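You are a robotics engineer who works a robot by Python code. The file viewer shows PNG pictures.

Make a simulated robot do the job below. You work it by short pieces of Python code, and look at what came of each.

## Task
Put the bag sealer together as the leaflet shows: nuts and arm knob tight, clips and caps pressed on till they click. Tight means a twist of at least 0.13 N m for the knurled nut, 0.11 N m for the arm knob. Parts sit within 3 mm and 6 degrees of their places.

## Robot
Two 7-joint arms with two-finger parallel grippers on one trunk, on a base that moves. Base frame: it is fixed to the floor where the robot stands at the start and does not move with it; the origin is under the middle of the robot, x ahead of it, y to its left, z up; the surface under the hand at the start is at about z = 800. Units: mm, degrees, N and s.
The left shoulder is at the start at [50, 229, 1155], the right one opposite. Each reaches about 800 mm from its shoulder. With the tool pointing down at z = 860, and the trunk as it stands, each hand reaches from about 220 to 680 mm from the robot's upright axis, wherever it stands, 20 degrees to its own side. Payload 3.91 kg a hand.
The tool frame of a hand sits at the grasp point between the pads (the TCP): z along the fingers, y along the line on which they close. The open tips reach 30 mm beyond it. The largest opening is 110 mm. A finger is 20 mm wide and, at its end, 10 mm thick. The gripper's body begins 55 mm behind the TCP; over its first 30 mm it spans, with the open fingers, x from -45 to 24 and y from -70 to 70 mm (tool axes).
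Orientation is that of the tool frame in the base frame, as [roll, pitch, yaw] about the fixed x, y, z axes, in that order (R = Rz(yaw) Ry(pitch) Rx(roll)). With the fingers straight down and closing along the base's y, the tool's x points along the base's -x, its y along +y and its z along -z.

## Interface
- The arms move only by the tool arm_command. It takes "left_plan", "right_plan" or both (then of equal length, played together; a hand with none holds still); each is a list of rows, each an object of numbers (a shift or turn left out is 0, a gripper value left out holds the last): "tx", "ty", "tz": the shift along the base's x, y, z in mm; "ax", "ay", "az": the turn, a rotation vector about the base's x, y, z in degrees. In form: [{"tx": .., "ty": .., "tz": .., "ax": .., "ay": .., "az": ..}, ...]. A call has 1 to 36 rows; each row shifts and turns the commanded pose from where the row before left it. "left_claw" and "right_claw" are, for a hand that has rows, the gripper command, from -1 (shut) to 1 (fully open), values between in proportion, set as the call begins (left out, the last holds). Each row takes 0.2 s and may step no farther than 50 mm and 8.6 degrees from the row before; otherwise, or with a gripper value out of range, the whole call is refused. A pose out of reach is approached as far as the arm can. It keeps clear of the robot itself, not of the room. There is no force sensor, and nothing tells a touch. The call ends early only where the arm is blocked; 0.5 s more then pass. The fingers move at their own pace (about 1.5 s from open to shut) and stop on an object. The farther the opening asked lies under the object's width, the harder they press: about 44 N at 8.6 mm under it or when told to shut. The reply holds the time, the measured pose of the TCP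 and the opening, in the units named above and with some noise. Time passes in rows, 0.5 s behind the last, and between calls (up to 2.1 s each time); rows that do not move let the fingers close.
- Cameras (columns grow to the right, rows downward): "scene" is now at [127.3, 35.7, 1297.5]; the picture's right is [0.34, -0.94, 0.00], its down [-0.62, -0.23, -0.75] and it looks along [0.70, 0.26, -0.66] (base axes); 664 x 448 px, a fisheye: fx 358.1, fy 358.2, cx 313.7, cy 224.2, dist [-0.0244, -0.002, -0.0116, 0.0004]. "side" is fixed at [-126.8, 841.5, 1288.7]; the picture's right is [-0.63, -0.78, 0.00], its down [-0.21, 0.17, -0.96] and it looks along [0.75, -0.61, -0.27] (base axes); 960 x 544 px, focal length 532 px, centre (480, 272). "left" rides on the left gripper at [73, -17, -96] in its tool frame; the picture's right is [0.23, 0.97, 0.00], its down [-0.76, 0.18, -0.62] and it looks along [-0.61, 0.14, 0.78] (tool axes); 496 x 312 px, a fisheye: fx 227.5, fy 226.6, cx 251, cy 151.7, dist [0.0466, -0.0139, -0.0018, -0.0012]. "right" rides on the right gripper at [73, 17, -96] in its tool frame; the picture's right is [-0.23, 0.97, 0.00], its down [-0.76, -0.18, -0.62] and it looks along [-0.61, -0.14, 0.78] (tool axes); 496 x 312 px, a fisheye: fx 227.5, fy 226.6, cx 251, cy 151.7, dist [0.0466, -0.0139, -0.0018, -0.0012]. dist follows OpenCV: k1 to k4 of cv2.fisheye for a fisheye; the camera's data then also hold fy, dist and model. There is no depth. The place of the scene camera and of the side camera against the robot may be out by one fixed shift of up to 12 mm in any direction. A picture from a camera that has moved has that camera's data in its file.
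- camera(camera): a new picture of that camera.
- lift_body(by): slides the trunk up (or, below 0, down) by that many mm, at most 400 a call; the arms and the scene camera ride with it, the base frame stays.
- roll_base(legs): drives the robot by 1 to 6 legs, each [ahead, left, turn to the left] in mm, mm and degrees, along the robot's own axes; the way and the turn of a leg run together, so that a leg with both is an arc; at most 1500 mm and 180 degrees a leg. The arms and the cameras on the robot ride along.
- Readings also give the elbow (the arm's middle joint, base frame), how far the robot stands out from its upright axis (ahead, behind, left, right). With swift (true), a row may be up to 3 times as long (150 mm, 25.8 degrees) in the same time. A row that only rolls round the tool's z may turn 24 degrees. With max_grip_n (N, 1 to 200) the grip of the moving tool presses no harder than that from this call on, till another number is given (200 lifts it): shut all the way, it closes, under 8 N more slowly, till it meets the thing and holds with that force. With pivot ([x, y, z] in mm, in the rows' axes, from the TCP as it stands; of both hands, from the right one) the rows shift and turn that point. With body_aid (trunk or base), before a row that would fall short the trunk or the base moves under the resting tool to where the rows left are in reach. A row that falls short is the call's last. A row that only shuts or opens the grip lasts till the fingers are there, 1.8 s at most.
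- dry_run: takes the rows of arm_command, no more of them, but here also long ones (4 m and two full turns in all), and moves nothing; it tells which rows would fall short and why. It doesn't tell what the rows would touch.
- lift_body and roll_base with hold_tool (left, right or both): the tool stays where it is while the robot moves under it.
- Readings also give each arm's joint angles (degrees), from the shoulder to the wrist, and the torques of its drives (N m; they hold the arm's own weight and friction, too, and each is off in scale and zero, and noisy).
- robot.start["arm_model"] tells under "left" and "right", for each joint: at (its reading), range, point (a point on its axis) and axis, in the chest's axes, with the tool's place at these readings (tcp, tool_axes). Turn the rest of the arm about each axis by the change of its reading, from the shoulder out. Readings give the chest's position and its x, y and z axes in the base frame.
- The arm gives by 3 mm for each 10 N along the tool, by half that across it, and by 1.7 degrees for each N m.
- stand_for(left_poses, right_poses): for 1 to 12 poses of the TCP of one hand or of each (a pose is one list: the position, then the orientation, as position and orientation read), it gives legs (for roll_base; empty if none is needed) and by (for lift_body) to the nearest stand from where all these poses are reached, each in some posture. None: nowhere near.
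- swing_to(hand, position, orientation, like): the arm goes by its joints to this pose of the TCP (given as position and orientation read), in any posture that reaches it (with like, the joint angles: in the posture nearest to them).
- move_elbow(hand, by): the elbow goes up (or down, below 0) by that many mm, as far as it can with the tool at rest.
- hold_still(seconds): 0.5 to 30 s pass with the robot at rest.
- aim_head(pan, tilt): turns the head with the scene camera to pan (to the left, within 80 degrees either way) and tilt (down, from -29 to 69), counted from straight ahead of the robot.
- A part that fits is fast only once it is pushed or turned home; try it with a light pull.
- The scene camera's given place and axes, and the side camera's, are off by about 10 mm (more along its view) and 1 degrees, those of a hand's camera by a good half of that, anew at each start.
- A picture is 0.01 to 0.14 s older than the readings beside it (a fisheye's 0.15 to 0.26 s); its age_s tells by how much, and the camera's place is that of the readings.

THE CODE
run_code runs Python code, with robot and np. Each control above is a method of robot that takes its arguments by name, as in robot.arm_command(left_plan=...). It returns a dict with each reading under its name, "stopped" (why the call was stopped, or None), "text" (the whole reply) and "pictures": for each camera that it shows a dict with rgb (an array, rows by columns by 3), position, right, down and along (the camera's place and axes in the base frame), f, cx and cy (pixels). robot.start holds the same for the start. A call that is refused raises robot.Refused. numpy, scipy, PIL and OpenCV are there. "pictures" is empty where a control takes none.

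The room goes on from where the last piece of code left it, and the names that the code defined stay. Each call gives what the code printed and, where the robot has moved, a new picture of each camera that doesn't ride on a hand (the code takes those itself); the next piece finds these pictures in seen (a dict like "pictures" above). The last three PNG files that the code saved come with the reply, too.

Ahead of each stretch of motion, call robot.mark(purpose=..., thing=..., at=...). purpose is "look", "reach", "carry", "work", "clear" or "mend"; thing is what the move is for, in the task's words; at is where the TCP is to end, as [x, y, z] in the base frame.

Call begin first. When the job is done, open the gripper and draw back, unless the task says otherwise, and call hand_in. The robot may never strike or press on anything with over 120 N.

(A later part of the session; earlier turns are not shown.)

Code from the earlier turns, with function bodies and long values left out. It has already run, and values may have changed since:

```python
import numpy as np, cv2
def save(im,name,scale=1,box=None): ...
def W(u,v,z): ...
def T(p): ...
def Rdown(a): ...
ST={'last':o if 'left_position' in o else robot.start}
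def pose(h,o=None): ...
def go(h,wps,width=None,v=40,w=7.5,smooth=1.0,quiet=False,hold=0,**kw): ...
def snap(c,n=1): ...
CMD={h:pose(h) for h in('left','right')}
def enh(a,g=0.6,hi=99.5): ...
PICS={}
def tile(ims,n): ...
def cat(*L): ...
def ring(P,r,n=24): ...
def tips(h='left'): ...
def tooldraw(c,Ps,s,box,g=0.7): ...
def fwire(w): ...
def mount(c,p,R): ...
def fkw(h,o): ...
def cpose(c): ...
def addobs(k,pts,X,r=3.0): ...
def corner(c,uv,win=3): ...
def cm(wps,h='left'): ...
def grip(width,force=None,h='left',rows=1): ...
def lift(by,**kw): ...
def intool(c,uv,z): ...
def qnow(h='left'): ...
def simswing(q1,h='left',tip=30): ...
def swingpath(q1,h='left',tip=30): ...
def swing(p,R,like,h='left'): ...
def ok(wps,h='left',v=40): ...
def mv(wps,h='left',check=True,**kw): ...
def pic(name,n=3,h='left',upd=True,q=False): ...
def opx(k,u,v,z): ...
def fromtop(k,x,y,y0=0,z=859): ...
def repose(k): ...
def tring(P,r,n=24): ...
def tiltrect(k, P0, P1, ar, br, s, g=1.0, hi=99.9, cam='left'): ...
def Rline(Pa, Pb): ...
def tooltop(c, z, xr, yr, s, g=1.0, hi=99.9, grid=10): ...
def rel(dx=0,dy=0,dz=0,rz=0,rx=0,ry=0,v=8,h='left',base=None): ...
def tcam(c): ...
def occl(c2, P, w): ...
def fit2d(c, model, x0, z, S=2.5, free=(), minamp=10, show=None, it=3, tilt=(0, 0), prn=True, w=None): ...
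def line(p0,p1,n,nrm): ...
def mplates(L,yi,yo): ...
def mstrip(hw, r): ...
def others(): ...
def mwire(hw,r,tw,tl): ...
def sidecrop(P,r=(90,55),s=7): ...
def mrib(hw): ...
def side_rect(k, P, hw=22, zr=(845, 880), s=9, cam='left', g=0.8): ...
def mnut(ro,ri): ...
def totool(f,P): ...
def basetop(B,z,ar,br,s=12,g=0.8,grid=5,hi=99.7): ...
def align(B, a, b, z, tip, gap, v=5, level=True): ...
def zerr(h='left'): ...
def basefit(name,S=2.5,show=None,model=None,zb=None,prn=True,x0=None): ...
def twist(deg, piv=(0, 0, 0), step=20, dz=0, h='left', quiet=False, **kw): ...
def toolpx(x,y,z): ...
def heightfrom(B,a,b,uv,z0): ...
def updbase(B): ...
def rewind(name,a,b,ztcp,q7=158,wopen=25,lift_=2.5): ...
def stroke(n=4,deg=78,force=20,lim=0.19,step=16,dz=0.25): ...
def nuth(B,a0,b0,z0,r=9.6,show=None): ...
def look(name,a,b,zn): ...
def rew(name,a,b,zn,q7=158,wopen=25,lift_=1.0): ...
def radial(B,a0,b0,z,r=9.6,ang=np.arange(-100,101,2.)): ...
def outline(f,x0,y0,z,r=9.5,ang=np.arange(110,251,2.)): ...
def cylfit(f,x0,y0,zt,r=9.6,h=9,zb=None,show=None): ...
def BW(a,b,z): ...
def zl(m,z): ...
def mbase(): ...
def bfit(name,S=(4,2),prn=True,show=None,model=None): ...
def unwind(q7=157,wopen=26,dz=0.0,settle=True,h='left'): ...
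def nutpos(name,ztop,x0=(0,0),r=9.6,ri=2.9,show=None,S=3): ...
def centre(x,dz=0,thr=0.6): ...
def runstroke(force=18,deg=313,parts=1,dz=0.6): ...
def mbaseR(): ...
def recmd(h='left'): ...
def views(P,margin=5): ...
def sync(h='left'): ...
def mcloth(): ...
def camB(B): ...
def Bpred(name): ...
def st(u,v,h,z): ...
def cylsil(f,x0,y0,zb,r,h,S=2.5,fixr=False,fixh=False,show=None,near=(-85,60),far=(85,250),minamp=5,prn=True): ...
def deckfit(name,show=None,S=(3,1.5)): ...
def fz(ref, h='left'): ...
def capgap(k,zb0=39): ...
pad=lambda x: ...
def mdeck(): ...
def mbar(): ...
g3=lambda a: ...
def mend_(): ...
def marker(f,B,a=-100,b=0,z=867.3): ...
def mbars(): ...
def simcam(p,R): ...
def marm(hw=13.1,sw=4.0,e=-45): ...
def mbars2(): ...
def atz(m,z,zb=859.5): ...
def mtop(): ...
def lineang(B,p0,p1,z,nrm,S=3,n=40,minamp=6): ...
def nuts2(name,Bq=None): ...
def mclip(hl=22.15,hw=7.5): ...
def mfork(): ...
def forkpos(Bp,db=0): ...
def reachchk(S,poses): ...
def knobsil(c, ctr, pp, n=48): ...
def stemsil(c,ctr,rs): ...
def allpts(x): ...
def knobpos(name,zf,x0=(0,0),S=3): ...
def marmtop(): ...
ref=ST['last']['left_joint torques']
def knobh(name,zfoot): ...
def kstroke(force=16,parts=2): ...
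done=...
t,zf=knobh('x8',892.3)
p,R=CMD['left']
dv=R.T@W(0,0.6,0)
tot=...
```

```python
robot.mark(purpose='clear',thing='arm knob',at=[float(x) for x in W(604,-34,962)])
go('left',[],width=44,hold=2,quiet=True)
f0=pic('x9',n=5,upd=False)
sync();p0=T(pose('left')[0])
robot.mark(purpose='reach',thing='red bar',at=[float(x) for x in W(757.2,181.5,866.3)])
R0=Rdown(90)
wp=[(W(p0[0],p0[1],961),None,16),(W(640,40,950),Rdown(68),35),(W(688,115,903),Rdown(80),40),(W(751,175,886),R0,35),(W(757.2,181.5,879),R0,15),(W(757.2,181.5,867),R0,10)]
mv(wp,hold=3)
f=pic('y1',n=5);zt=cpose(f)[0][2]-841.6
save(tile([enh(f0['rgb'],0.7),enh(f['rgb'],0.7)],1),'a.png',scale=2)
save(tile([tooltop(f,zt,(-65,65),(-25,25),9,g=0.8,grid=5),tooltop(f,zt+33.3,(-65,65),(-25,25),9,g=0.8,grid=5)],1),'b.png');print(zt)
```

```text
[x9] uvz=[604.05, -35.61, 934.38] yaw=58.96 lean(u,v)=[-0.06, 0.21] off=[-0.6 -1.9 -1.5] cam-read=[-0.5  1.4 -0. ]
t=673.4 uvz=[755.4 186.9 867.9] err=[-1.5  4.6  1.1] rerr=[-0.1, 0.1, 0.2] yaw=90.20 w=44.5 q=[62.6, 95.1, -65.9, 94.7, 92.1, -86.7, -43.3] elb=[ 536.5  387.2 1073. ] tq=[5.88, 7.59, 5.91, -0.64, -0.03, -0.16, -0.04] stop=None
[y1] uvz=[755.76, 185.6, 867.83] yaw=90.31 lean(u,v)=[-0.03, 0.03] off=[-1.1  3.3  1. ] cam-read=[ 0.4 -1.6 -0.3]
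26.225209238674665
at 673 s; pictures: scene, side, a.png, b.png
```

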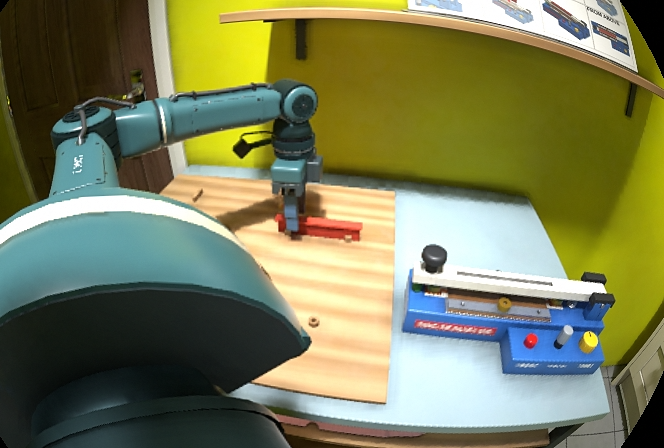

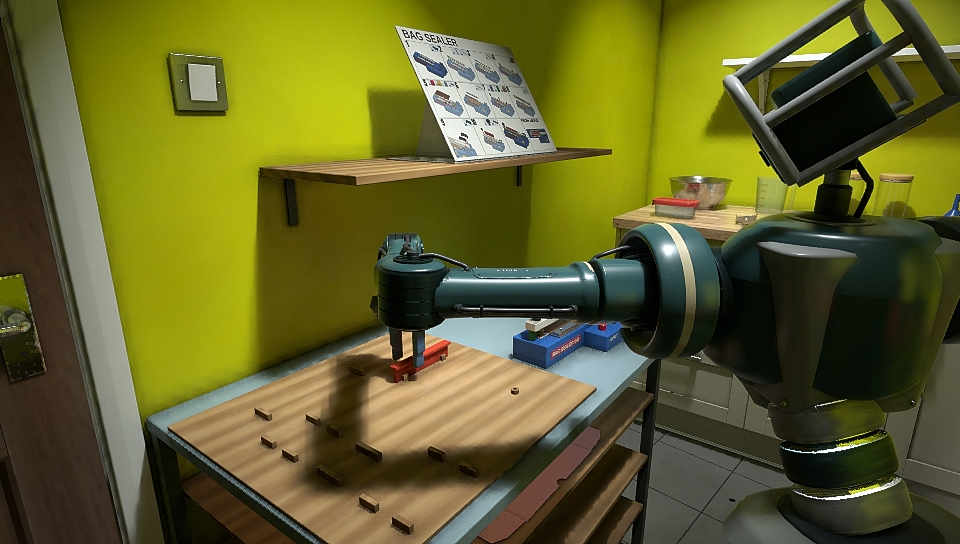

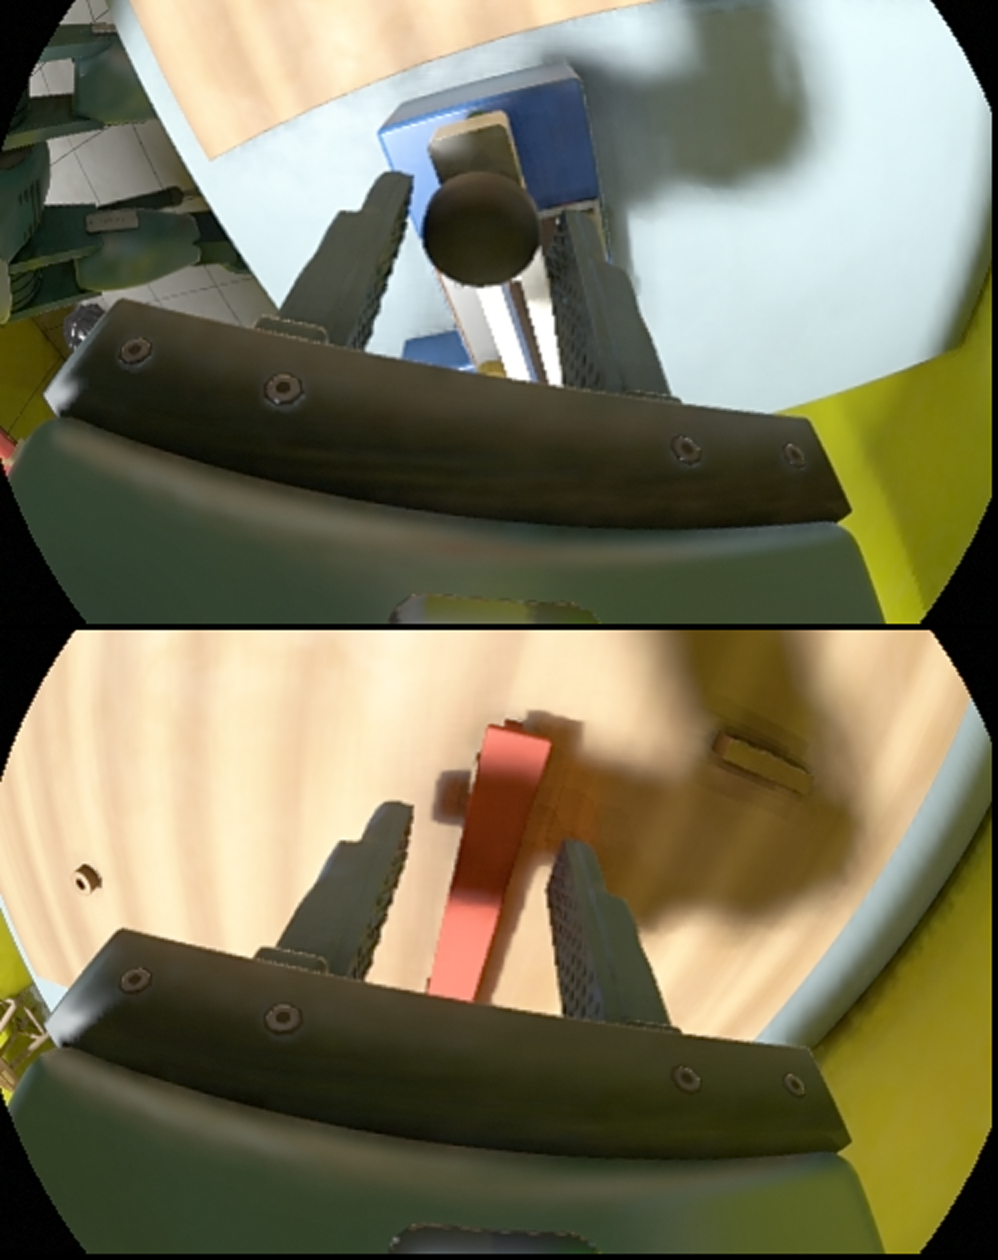

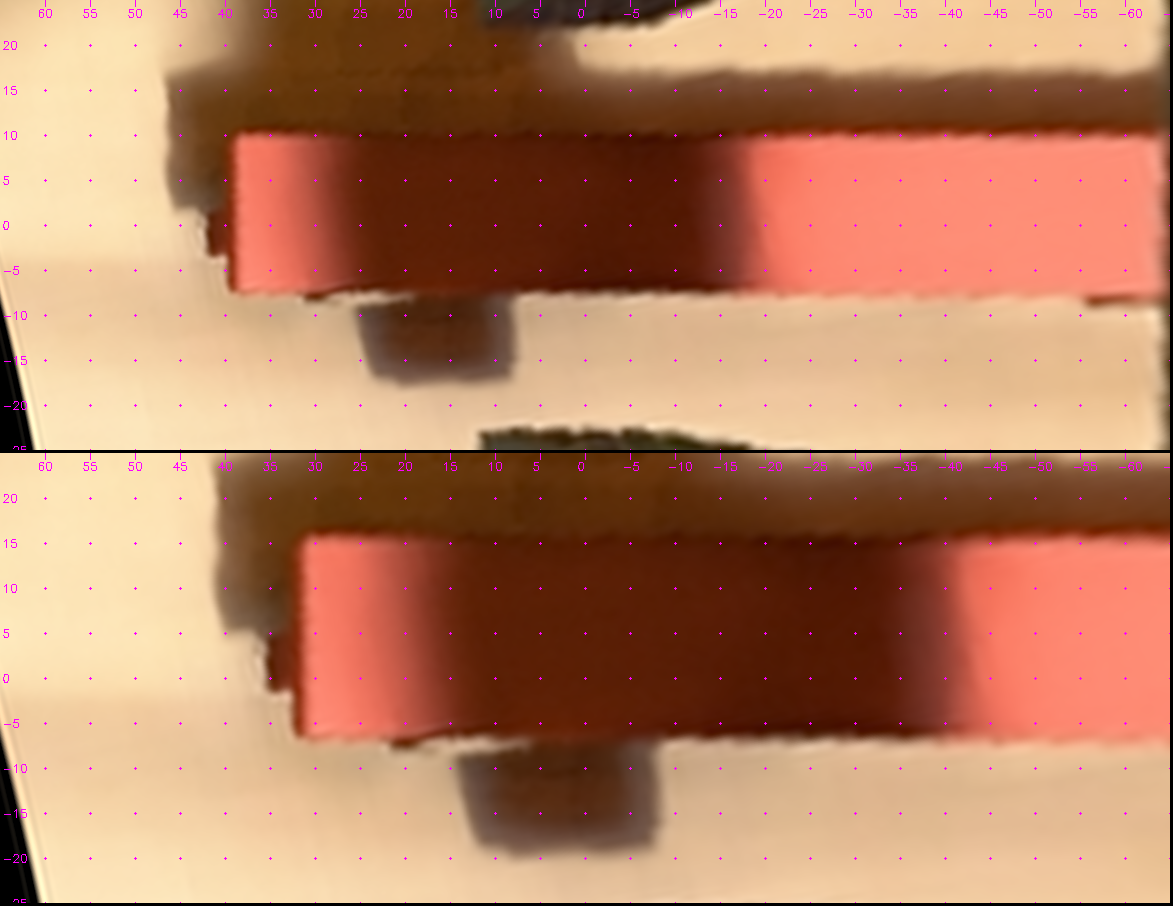

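```python
def mred(hw=8.85,e=39): return cat(line((-55,hw),(-15,hw),14,(0,1)),line((14,hw),(36,hw),10,(0,1)),line((-52,-hw),(-15,-hw),14,(0,-1)),line((-12,-hw),(28,-hw),14,(0,-1)),line((e,-6),(e,6),8,(1,0)))
xr=fit2d(f,lambda hw:mred(hw),[0,1.35,0,8.85],zt,S=2)
go('left',[rel(-1.0,xr[1]+0.2,1.4,xr[2])],quiet=True)
go('left',[],width=0,hold=1,max_grip_n=30)
f=pic('y2',n=4);ZR=cpose(f)[0][2]-841.6;print(ZR)
xr=fit2d(f,lambda hw:mred(hw,40),[0,0,0,8.85],ZR,S=2)
sync()
robot.mark(purpose='carry',thing='red bar',at=[float(x) for x in BW(38,0,923)])
go('left',[rel(0,0,-22,v=9)],hold=3)
f=pic('y3',n=4)
xr=fit2d(f,lambda hw:mred(hw,40),[0,0,0,8.85],ZR,S=2)
save(tile([tooltop(PICS[k],ZR,(-65,65),(-15,15),9,g=0.8,grid=5) for k in('y2','y3')]+[tooltop(PICS[k],ZR+33.3,(-65,65),(-15,15),9,g=0.8,grid=5) for k in('y2','y3')],1),'b.png')
```

```text
fit [-0.19, 1.14, 0.14, 8.82] +- [0.05, 0.04, 0.07, 0.03] n 54 med px 0.14
t=675.7 uvz=[757.3 185.5 865.5] err=[-0.9  4.2  0.1] rerr=[-0.1, 0.1, 0.34] yaw=90.20 w=17.1 q=[62.5, 94.5, -65.9, 94.0, 91.9, -86.6, -43.5] elb=[ 536.4  388.3 1074.1] tq=[5.67, 8.18, 5.65, -0.02, 0.02, 0.01, -0.02] stop=None
[y2] uvz=[758.07, 184.03, 865.55] yaw=90.23 lean(u,v)=[-0.14, 0.04] off=[-0.2  2.7  0.2] cam-read=[ 1.2 -2.  -0.1]
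23.953117336508626
fit [0.45, -0.4, 0.14, 8.81] +- [0.06, 0.04, 0.07, 0.04] n 34 med px 0.13
t=677.2 uvz=[757.6 183.2 885.9] err=[ 0.3 -2.3 -1.6] rerr=[-0.0, 0.1, 0.34] yaw=90.20 w=17.1 q=[63.8, 94.5, -63.5, 94.1, 92.0, -90.3, -43.2] elb=[ 536.4  388.3 1074.1] tq=[5.52, 7.38, 5.54, -0.22, 0.04, 0.05, 0.01] stop=None
[y3] uvz=[757.9, 182.61, 885.99] yaw=90.22 lean(u,v)=[-0.05, -0.0] off=[ 0.6 -2.9 -1.5] cam-read=[ 0.3 -0.2 -0. ]
fit [0.44, -0.39, 0.09, 8.79] +- [0.06, 0.04, 0.07, 0.04] n 33 med px 0.11
at 677 s; pictures: scene, side, b.png
```

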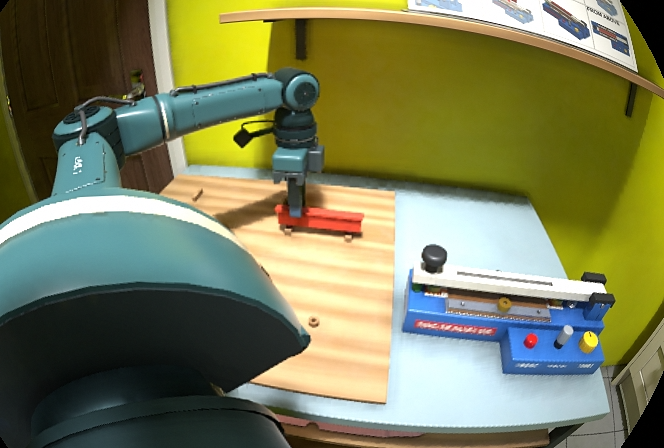

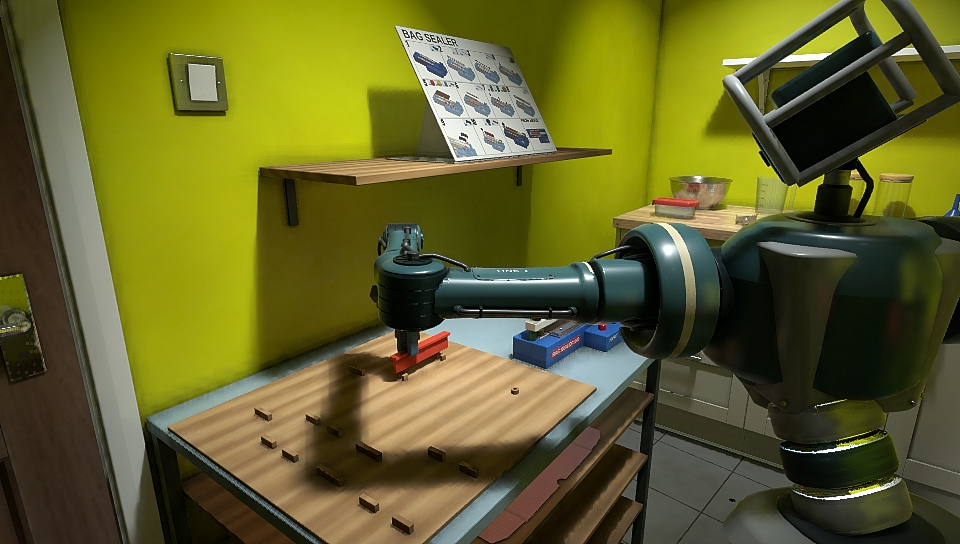

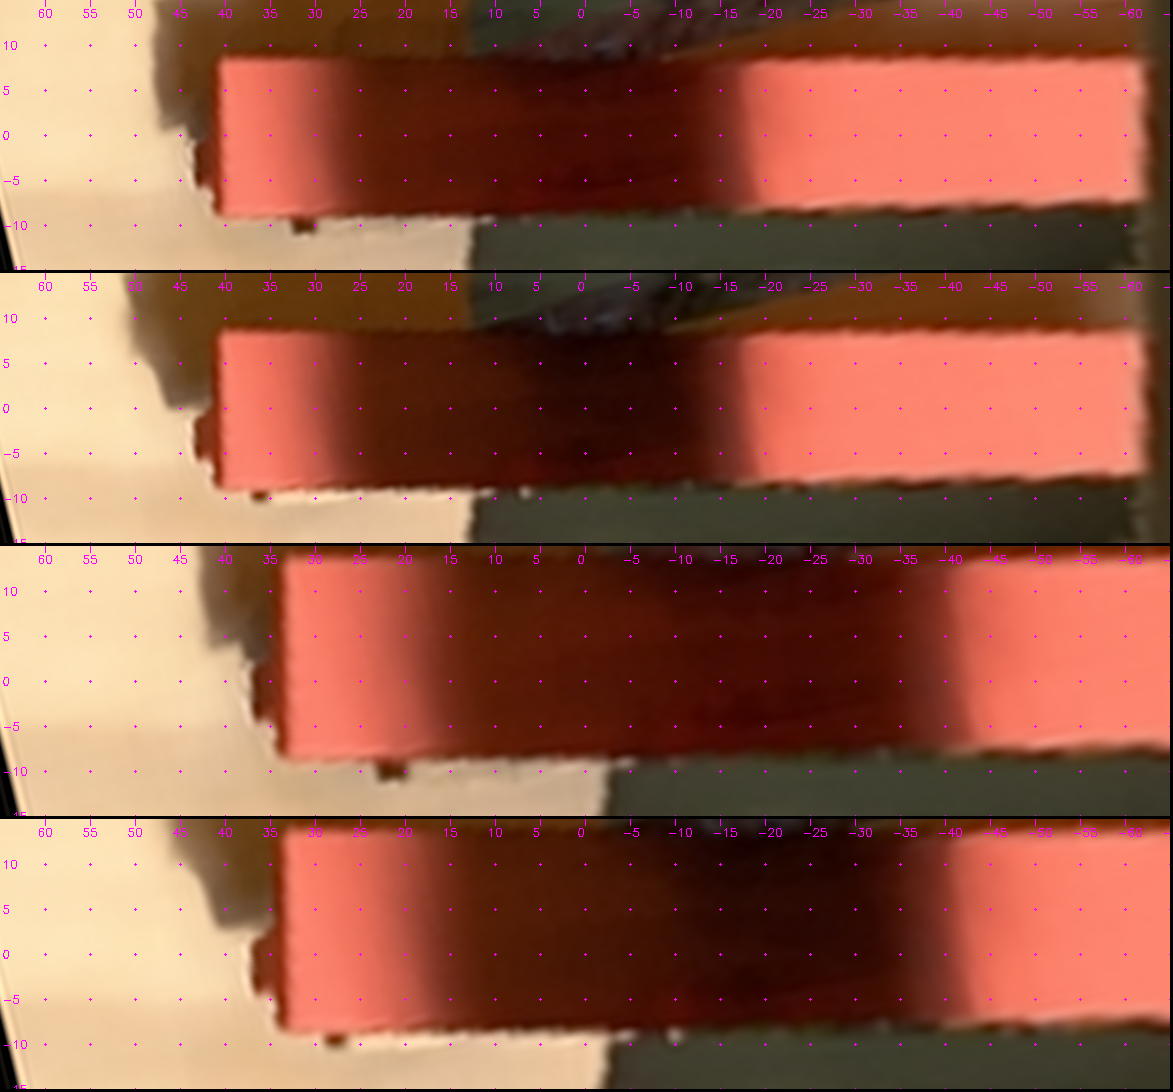

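```python
sync()
Rb=Rdown(90-2.85);pg=T(BW(37.3,-0.3,0));print(pg)
wp=[(W(745,150,895),R0,30),(W(698,-30,901),Rdown(89),45),(W(680,-88,915),Rdown(88),30),(W(658,-105,952),Rb,30),(W(625,-106,963),Rb,25),(W(pg[0]+0.5,pg[1]+1,959),Rb,18)]
mv(wp,hold=4)
f=pic('y4',n=6);Bp=Bpred('y4')
xr=fit2d(f,lambda hw:mred(hw,40),[0,0,0,8.85],ZR,S=2)
save(enh(f['rgb'],0.7),'a.png',scale=2)
save(tile([basetop(Bp,892.2,(-60,115),(-35,35),7,grid=5,g=0.9),tooltop(f,cpose(f)[0][2]-892.2,(10,65),(-20,20),14,g=0.9,grid=5)],1),'b.png');print(camB(Bp))
```

```text
[ 600.9 -108.1    0. ]
t=680.7 uvz=[ 602.4 -106.6  959.8] err=[ 1.2 -0.2  1. ] rerr=[0.09, -0.1, 0.05] yaw=87.20 w=17.1 q=[90.0, 51.9, -74.9, 103.3, 93.5, -104.8, 5.6] elb=[ 624.5  180.9 1069.9] tq=[12.58, 0.65, 5.43, -0.27, -0.02, 0.0, -0.03] stop=None
[y4] uvz=[602.72, -107.22, 960.25] yaw=87.34 lean(u,v)=[0.11, 0.09] off=[ 1.6 -0.9  1.5] cam-read=[ 0.4 -0.3  0.7]
fit [0.48, -0.45, -0.01, 8.86] +- [0.05, 0.04, 0.08, 0.04] n 34 med px 0.06
[ 104.5   -9.5 1056.1]
at 681 s; pictures: scene, side, a.png, b.png
```

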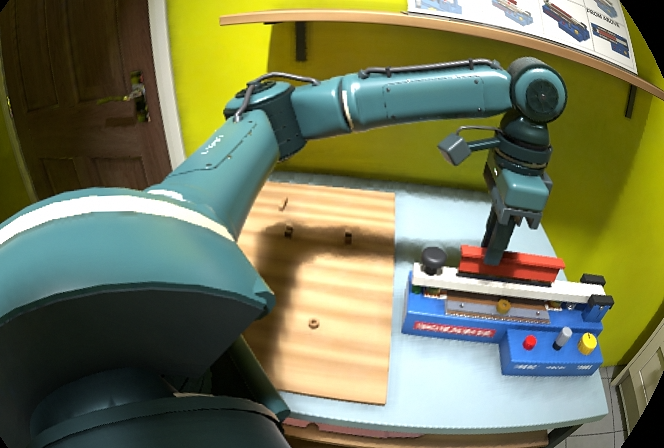

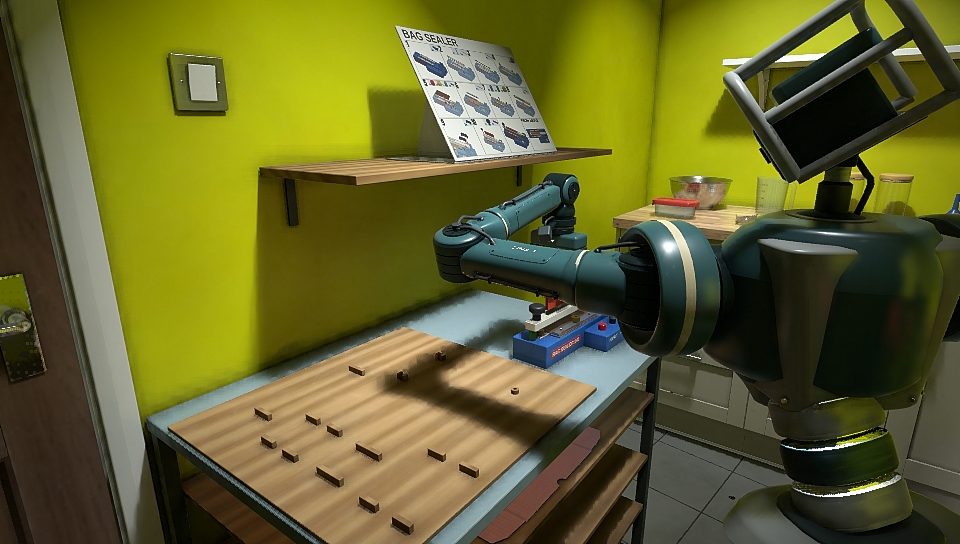

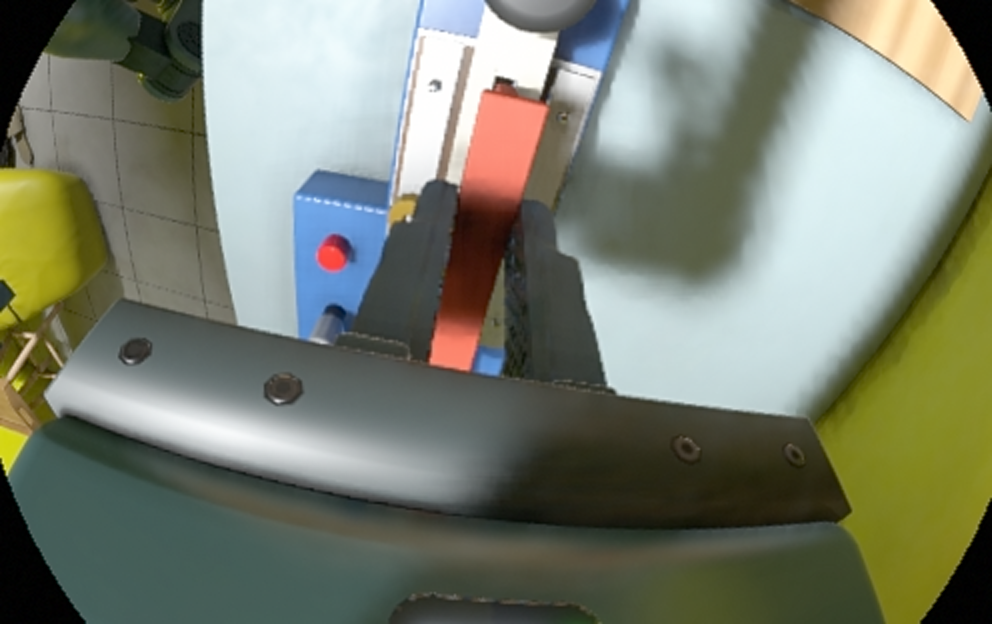

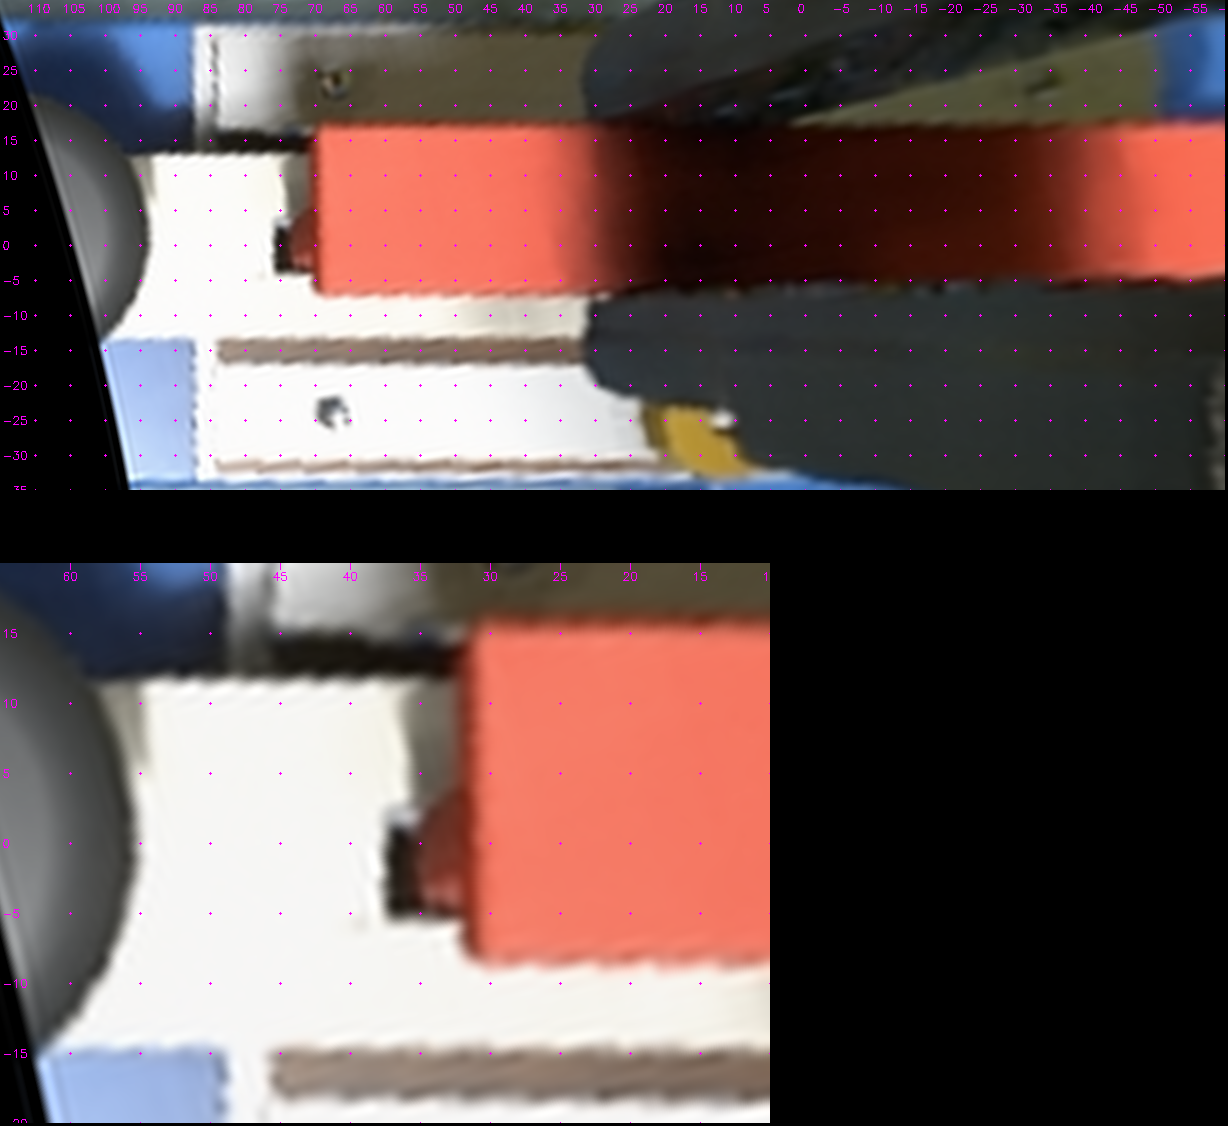

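```python
lineang(Bp,(34,-13.3),(98,-13.3),892.2,(0,-1),S=1.5)
lineang(Bp,(75,13.1),(94,13.1),892.2,(0,1),S=1.5,n=12)
lineang(Bp,(-20,-96),(-120,-96),840.4,(0,-1))
lineang(Bp,(100,-40.5),(-5,-40.5),852.2,(0,-1),S=2)
d=Bp(100,0,892.2)-Bp(0,0,892.2);print('Bp angle',np.degrees(np.arctan2(d[1],d[0])),Bp(76,0,892.2),Bp(-76,0,892.2))
B9=Bpred('x9')
save(tile([basetop(B9,892.2,(0,145),(-50,50),5,grid=5,g=0.8),basetop(B9,852.2,(0,145),(-50,50),5,grid=5,g=0.8)],2),'b.png')
```

```text
line [34.0, -13.14] [98.0, -13.34] tilt deg 0.18 n 39 med 0.03
line [75.0, 13.1] [94.0, 12.95] tilt deg -0.44 n 12 med 0.03
line [-20.0, -95.38] [-120.0, -94.84] tilt deg -0.31 n 40 med 0.08
line [100.0, -39.32] [-5.0, -39.73] tilt deg 0.22 n 36 med 0.11
Bp angle 0.2935620904756109 [37.6 -1.4 68.1] [-114.4   -2.2   67.9]
at 681 s; pictures: b.png
```

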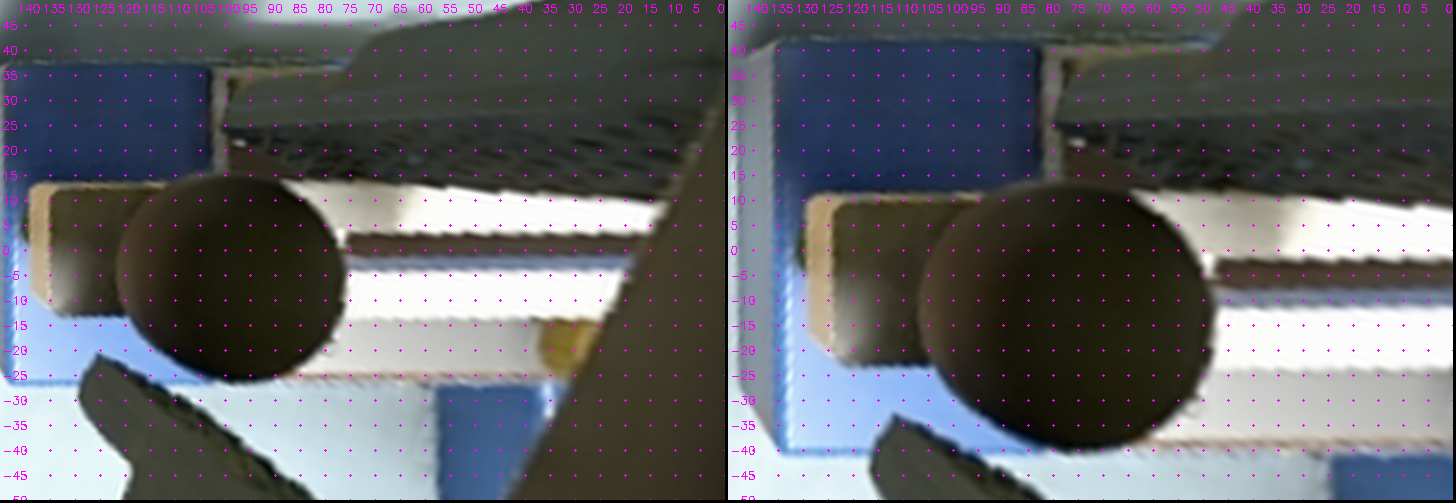

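```python
go('left',[rel(-0.5,-1.05,7.5,0.05,v=6)],hold=3)
f=pic('y5',n=5);zt=cpose(f)[0][2]-892.2
def mslot(): return cat(line((34,-13.1),(95,-13.1),20,(0,-1)),line((78,13.1),(93,13.1),8,(0,1)),line((76,-2.8),(76,1.5),6,(-1,0)))
Bs_=basefit('y5',S=2,model=mslot,zb=892.2);print(Bs_(76,0,892.2),Bs_(-76,0,892.2))
save(tooltop(f,zt,(10,65),(-20,20),14,g=0.9,grid=5),'b.png')
```

```text
t=681.8 uvz=[ 599.7 -106.1  952.1] err=[-0.4  0.7  0.8] rerr=[0.09, -0.1, 0.2] yaw=87.30 w=17.1 q=[89.1, 52.1, -75.1, 104.0, 92.9, -104.0, 6.0] elb=[ 624.2  184.  1068.2] tq=[12.51, 0.39, 5.49, -0.29, 0.01, -0.07, -0.02] stop=None
[y5] uvz=[600.68, -107.34, 951.95] yaw=87.33 lean(u,v)=[0.03, -0.0] off=[ 0.6 -0.6  0.7] cam-read=[ 1.7 -1.4 -0.5]
fit [-37.78, 0.62, -0.1] +- [0.06, 0.16, 0.12] n 32 med px 0.01
  [y5] base centre [599.57, -145.11, 855.2] turn vs table 2.58
[38.2  0.5 59.8] [-113.8    0.7   59.8]
at 682 s; pictures: scene, side, b.png
```

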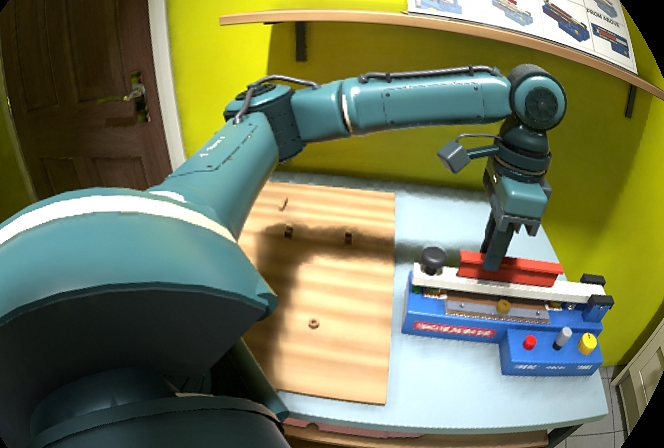

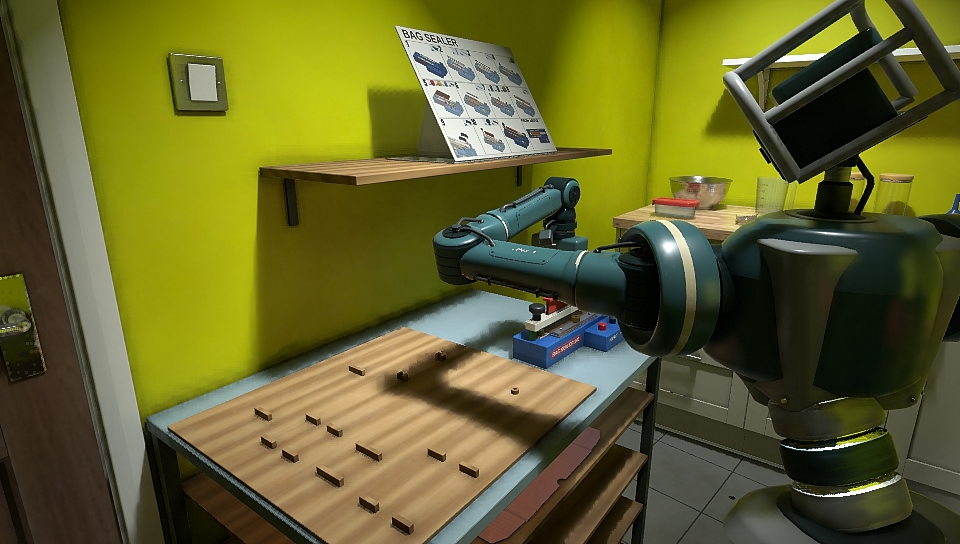

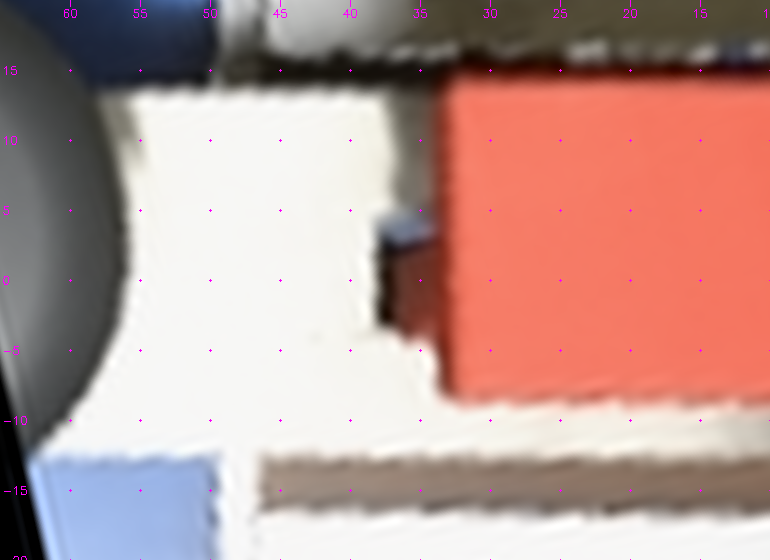

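```python
ref=ST['last']['left_joint torques'];z0=zerr()
go('left',[rel(0.1,0.85,0.3,-0.1,v=3),rel(0.1,0.85,7,-0.1,v=4)],hold=3)
F=fz(ref);print(F,zerr()-z0,np.round(np.subtract(ST['last']['left_joint torques'],ref),2))
f=pic('y6',n=5);zt=cpose(f)[0][2]-892.2
Bs_=basefit('y6',S=2,model=mslot,zb=892.2);print(Bs_(76,0,892.2),Bs_(-76,0,892.2))
xr=fit2d(f,lambda hw:mred(hw,40),[0,0,0,8.85],ZR,S=2)
save(tooltop(f,zt,(10,65),(-20,20),14,g=0.9,grid=5),'b.png')
sc=snap('scene',6);save(enh(sc['rgb'],0.9),'c.png',scale=6,box=(410,235,620,325))
```

```text
t=683.1 uvz=[ 601.  -105.5  944.7] err=[0.1 1.2 0.4] rerr=[-0.01, -0.2, 0.1] yaw=87.30 w=17.1 q=[88.3, 52.3, -75.4, 104.2, 92.2, -103.1, 5.8] elb=[ 622.9  186.7 1066.3] tq=[11.82, 0.63, 5.62, -0.25, 0.18, -0.01, -0.08] stop=None
[0.6 0.  0.4] -0.39999999999997726 [-0.7  0.2  0.1  0.   0.2  0.1 -0.1]
[y6] uvz=[600.82, -106.47, 945.19] yaw=87.41 lean(u,v)=[0.09, 0.11] off=[-0.1  0.3  0.9] cam-read=[-0.6 -0.9  0.8]
fit [-37.92, -0.9, 0.16] +- [0.05, 0.16, 0.12] n 30 med px 0.02
  [y6] base centre [598.3, -144.21, 855.2] turn vs table 2.75
[38.1 -0.7 53.1] [-113.9   -1.1   52.8]
fit [0.42, -0.02, -0.78, 8.89] +- [0.05, 0.06, 0.11, 0.05] n 28 med px 0.13
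at 683 s; pictures: scene, side, b.png, c.png
```

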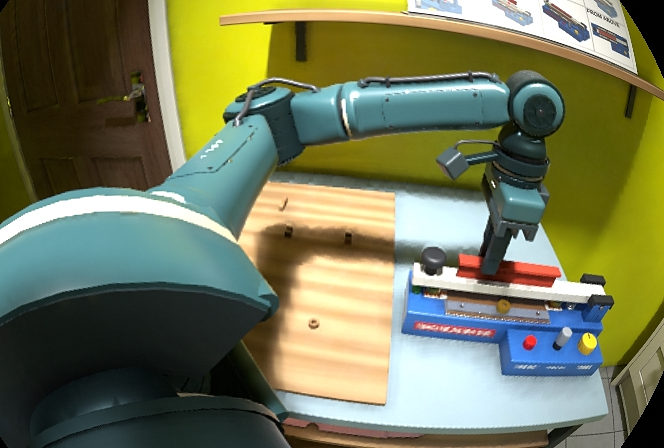

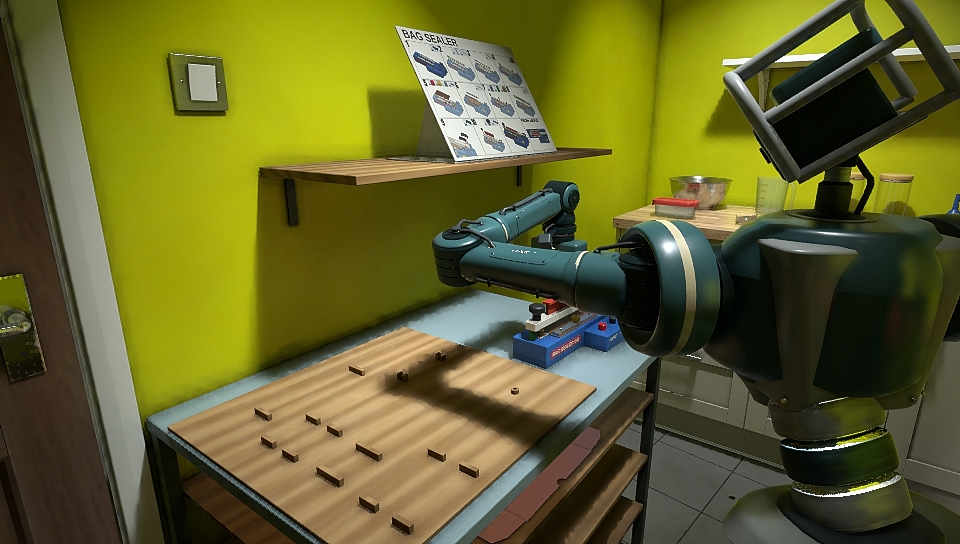

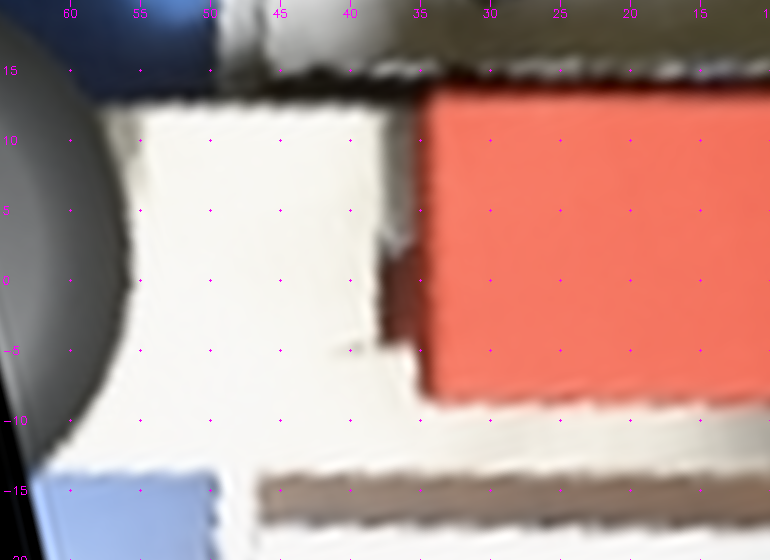

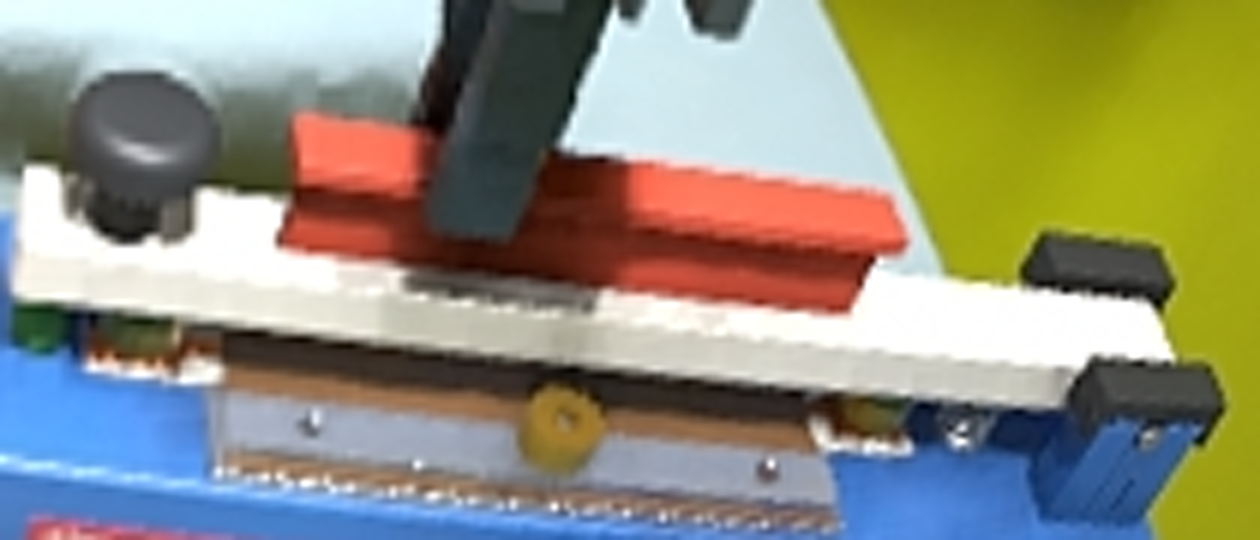

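```python
go('left',[rel(0,-0.3,22.2,v=8)],hold=3)
F=fz(ref);print(F,zerr()-z0,np.round(np.subtract(ST['last']['left_joint torques'],ref),2))
f=pic('y7',n=4)
sc=snap('scene',6);save(enh(sc['rgb'],0.9),'c.png',scale=6,box=(410,235,620,325))
save(enh(f['rgb'],0.7),'a.png',scale=3,box=(120,0,370,190))
```

```text
t=684.6 uvz=[ 601.1 -106.1  922.3] err=[0.5 0.6 0.2] rerr=[0.09, -0.2, 0.1] yaw=87.30 w=17.1 q=[85.7, 52.8, -76.3, 104.9, 90.1, -100.7, 5.6] elb=[ 623.3  185.4 1057.3] tq=[12.29, -0.03, 5.4, -0.02, 0.01, -0.03, 0.0] stop=None
[0.4 0.3 0.4] -0.6000000000000227 [-0.2 -0.4 -0.1  0.3  0.   0.   0. ]
[y7] uvz=[601.38, -107.69, 922.38] yaw=87.44 lean(u,v)=[0.05, 0.11] off=[ 0.8 -1.   0.3] cam-read=[ 0.2 -2.2 -0. ]
at 685 s; pictures: scene, side, c.png, a.png
```

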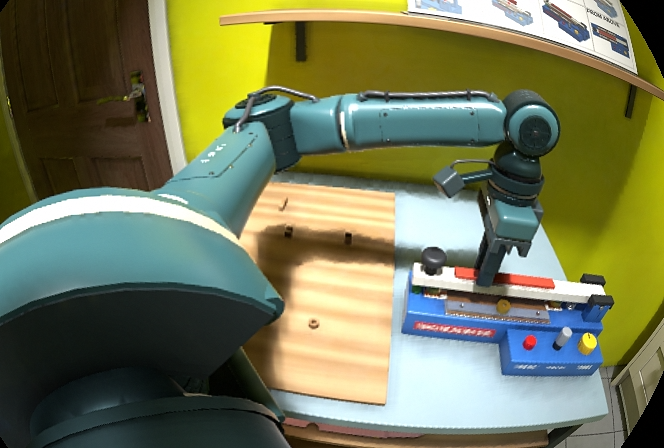

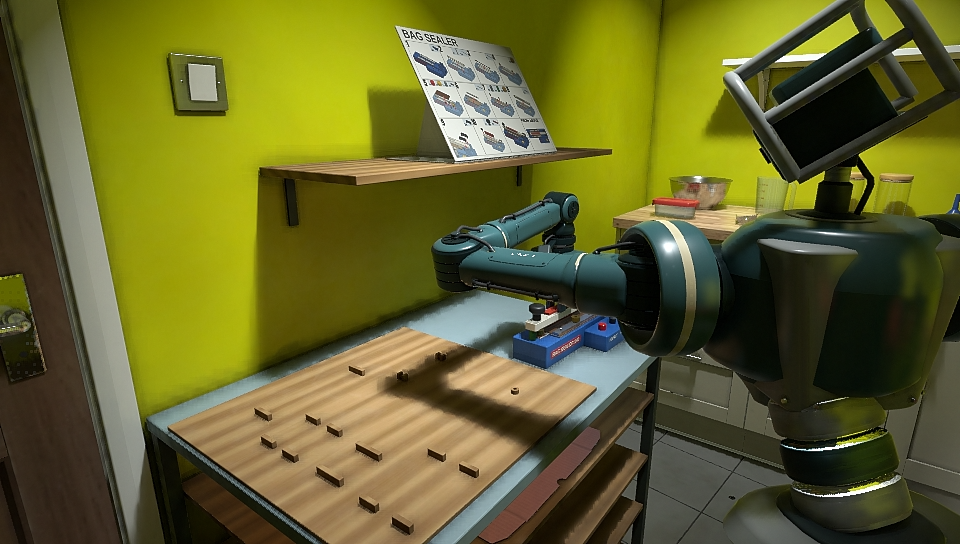

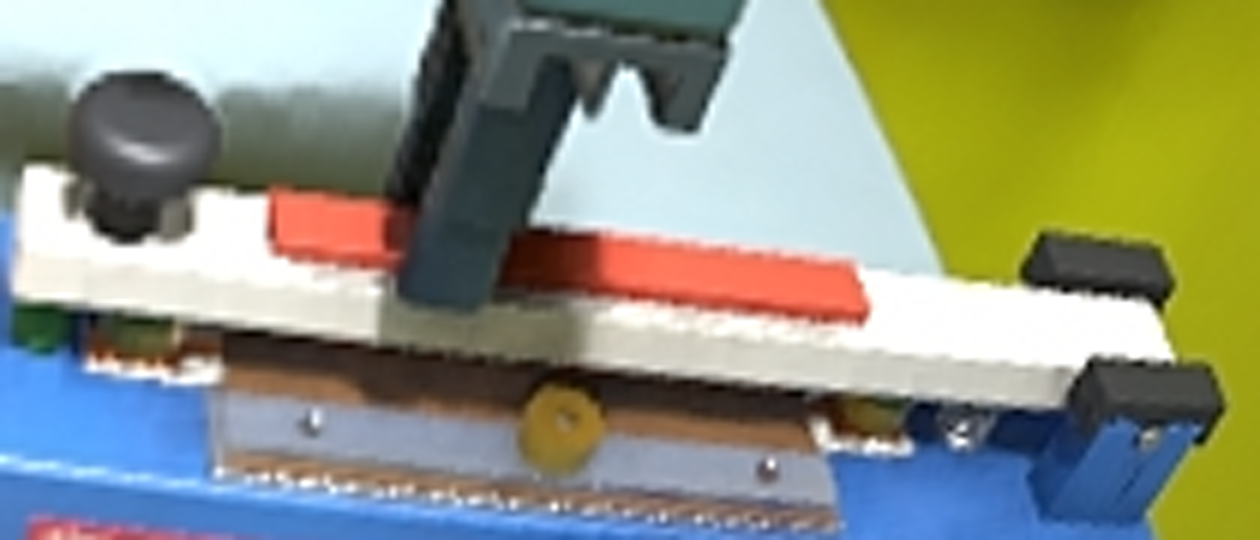

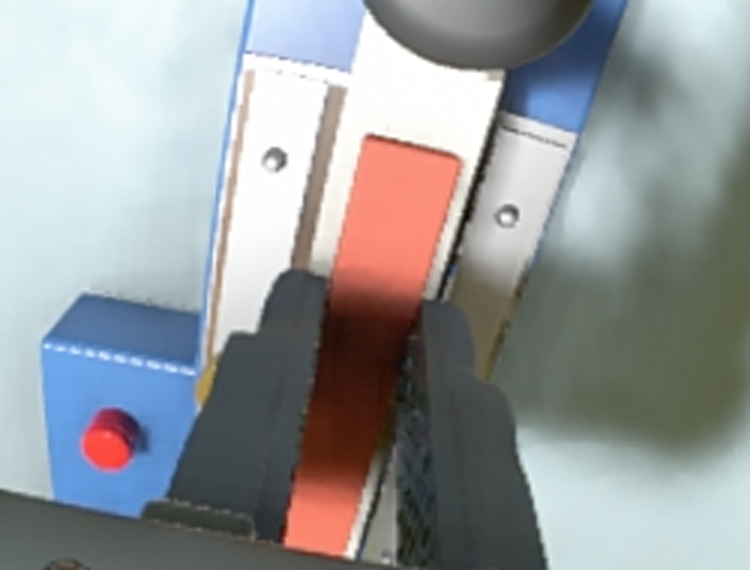

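```python
robot.mark(purpose='clear',thing='red bar',at=[float(x) for x in W(560,-90,1010)])
go('left',[],width=36,hold=3)
f=pic('y8',n=5)
sc2=snap('scene',6);save(enh(sc2['rgb'],0.9),'c.png',scale=6,box=(410,235,620,325))
for k in('y7','y8'):
    xr=fit2d(PICS[k],lambda hw:mred(hw,40),[0,0,0,8.85],ZR,S=2.5)
save(tile([tooltop(PICS[k],ZR,(-65,65),(-20,20),9,g=0.8,grid=5) for k in('y7','y8')],1),'b.png')
```

```text
t=685.6 uvz=[ 601.1 -106.1  922.3] err=[0.5 0.6 0.2] rerr=[0.09, -0.1, -0.0] yaw=87.20 w=36.3 q=[85.7, 52.8, -76.3, 104.9, 90.1, -100.7, 5.6] elb=[ 623.3  185.4 1057.3] tq=[12.1, 0.5, 5.29, 0.28, 0.03, -0.03, 0.0] stop=None
[y8] uvz=[601.38, -107.69, 922.38] yaw=87.44 lean(u,v)=[0.05, 0.11] off=[ 0.8 -1.   0.3] cam-read=[ 0.2 -2.2 -0. ]
fit [1.47, 0.81, 0.2, 10.21] +- [0.05, 0.04, 0.08, 0.03] n 30 med px 0.09
fit [1.55, 0.87, 0.11, 10.22] +- [0.05, 0.03, 0.06, 0.03] n 54 med px 0.1
at 686 s; pictures: scene, side, c.png, b.png
```

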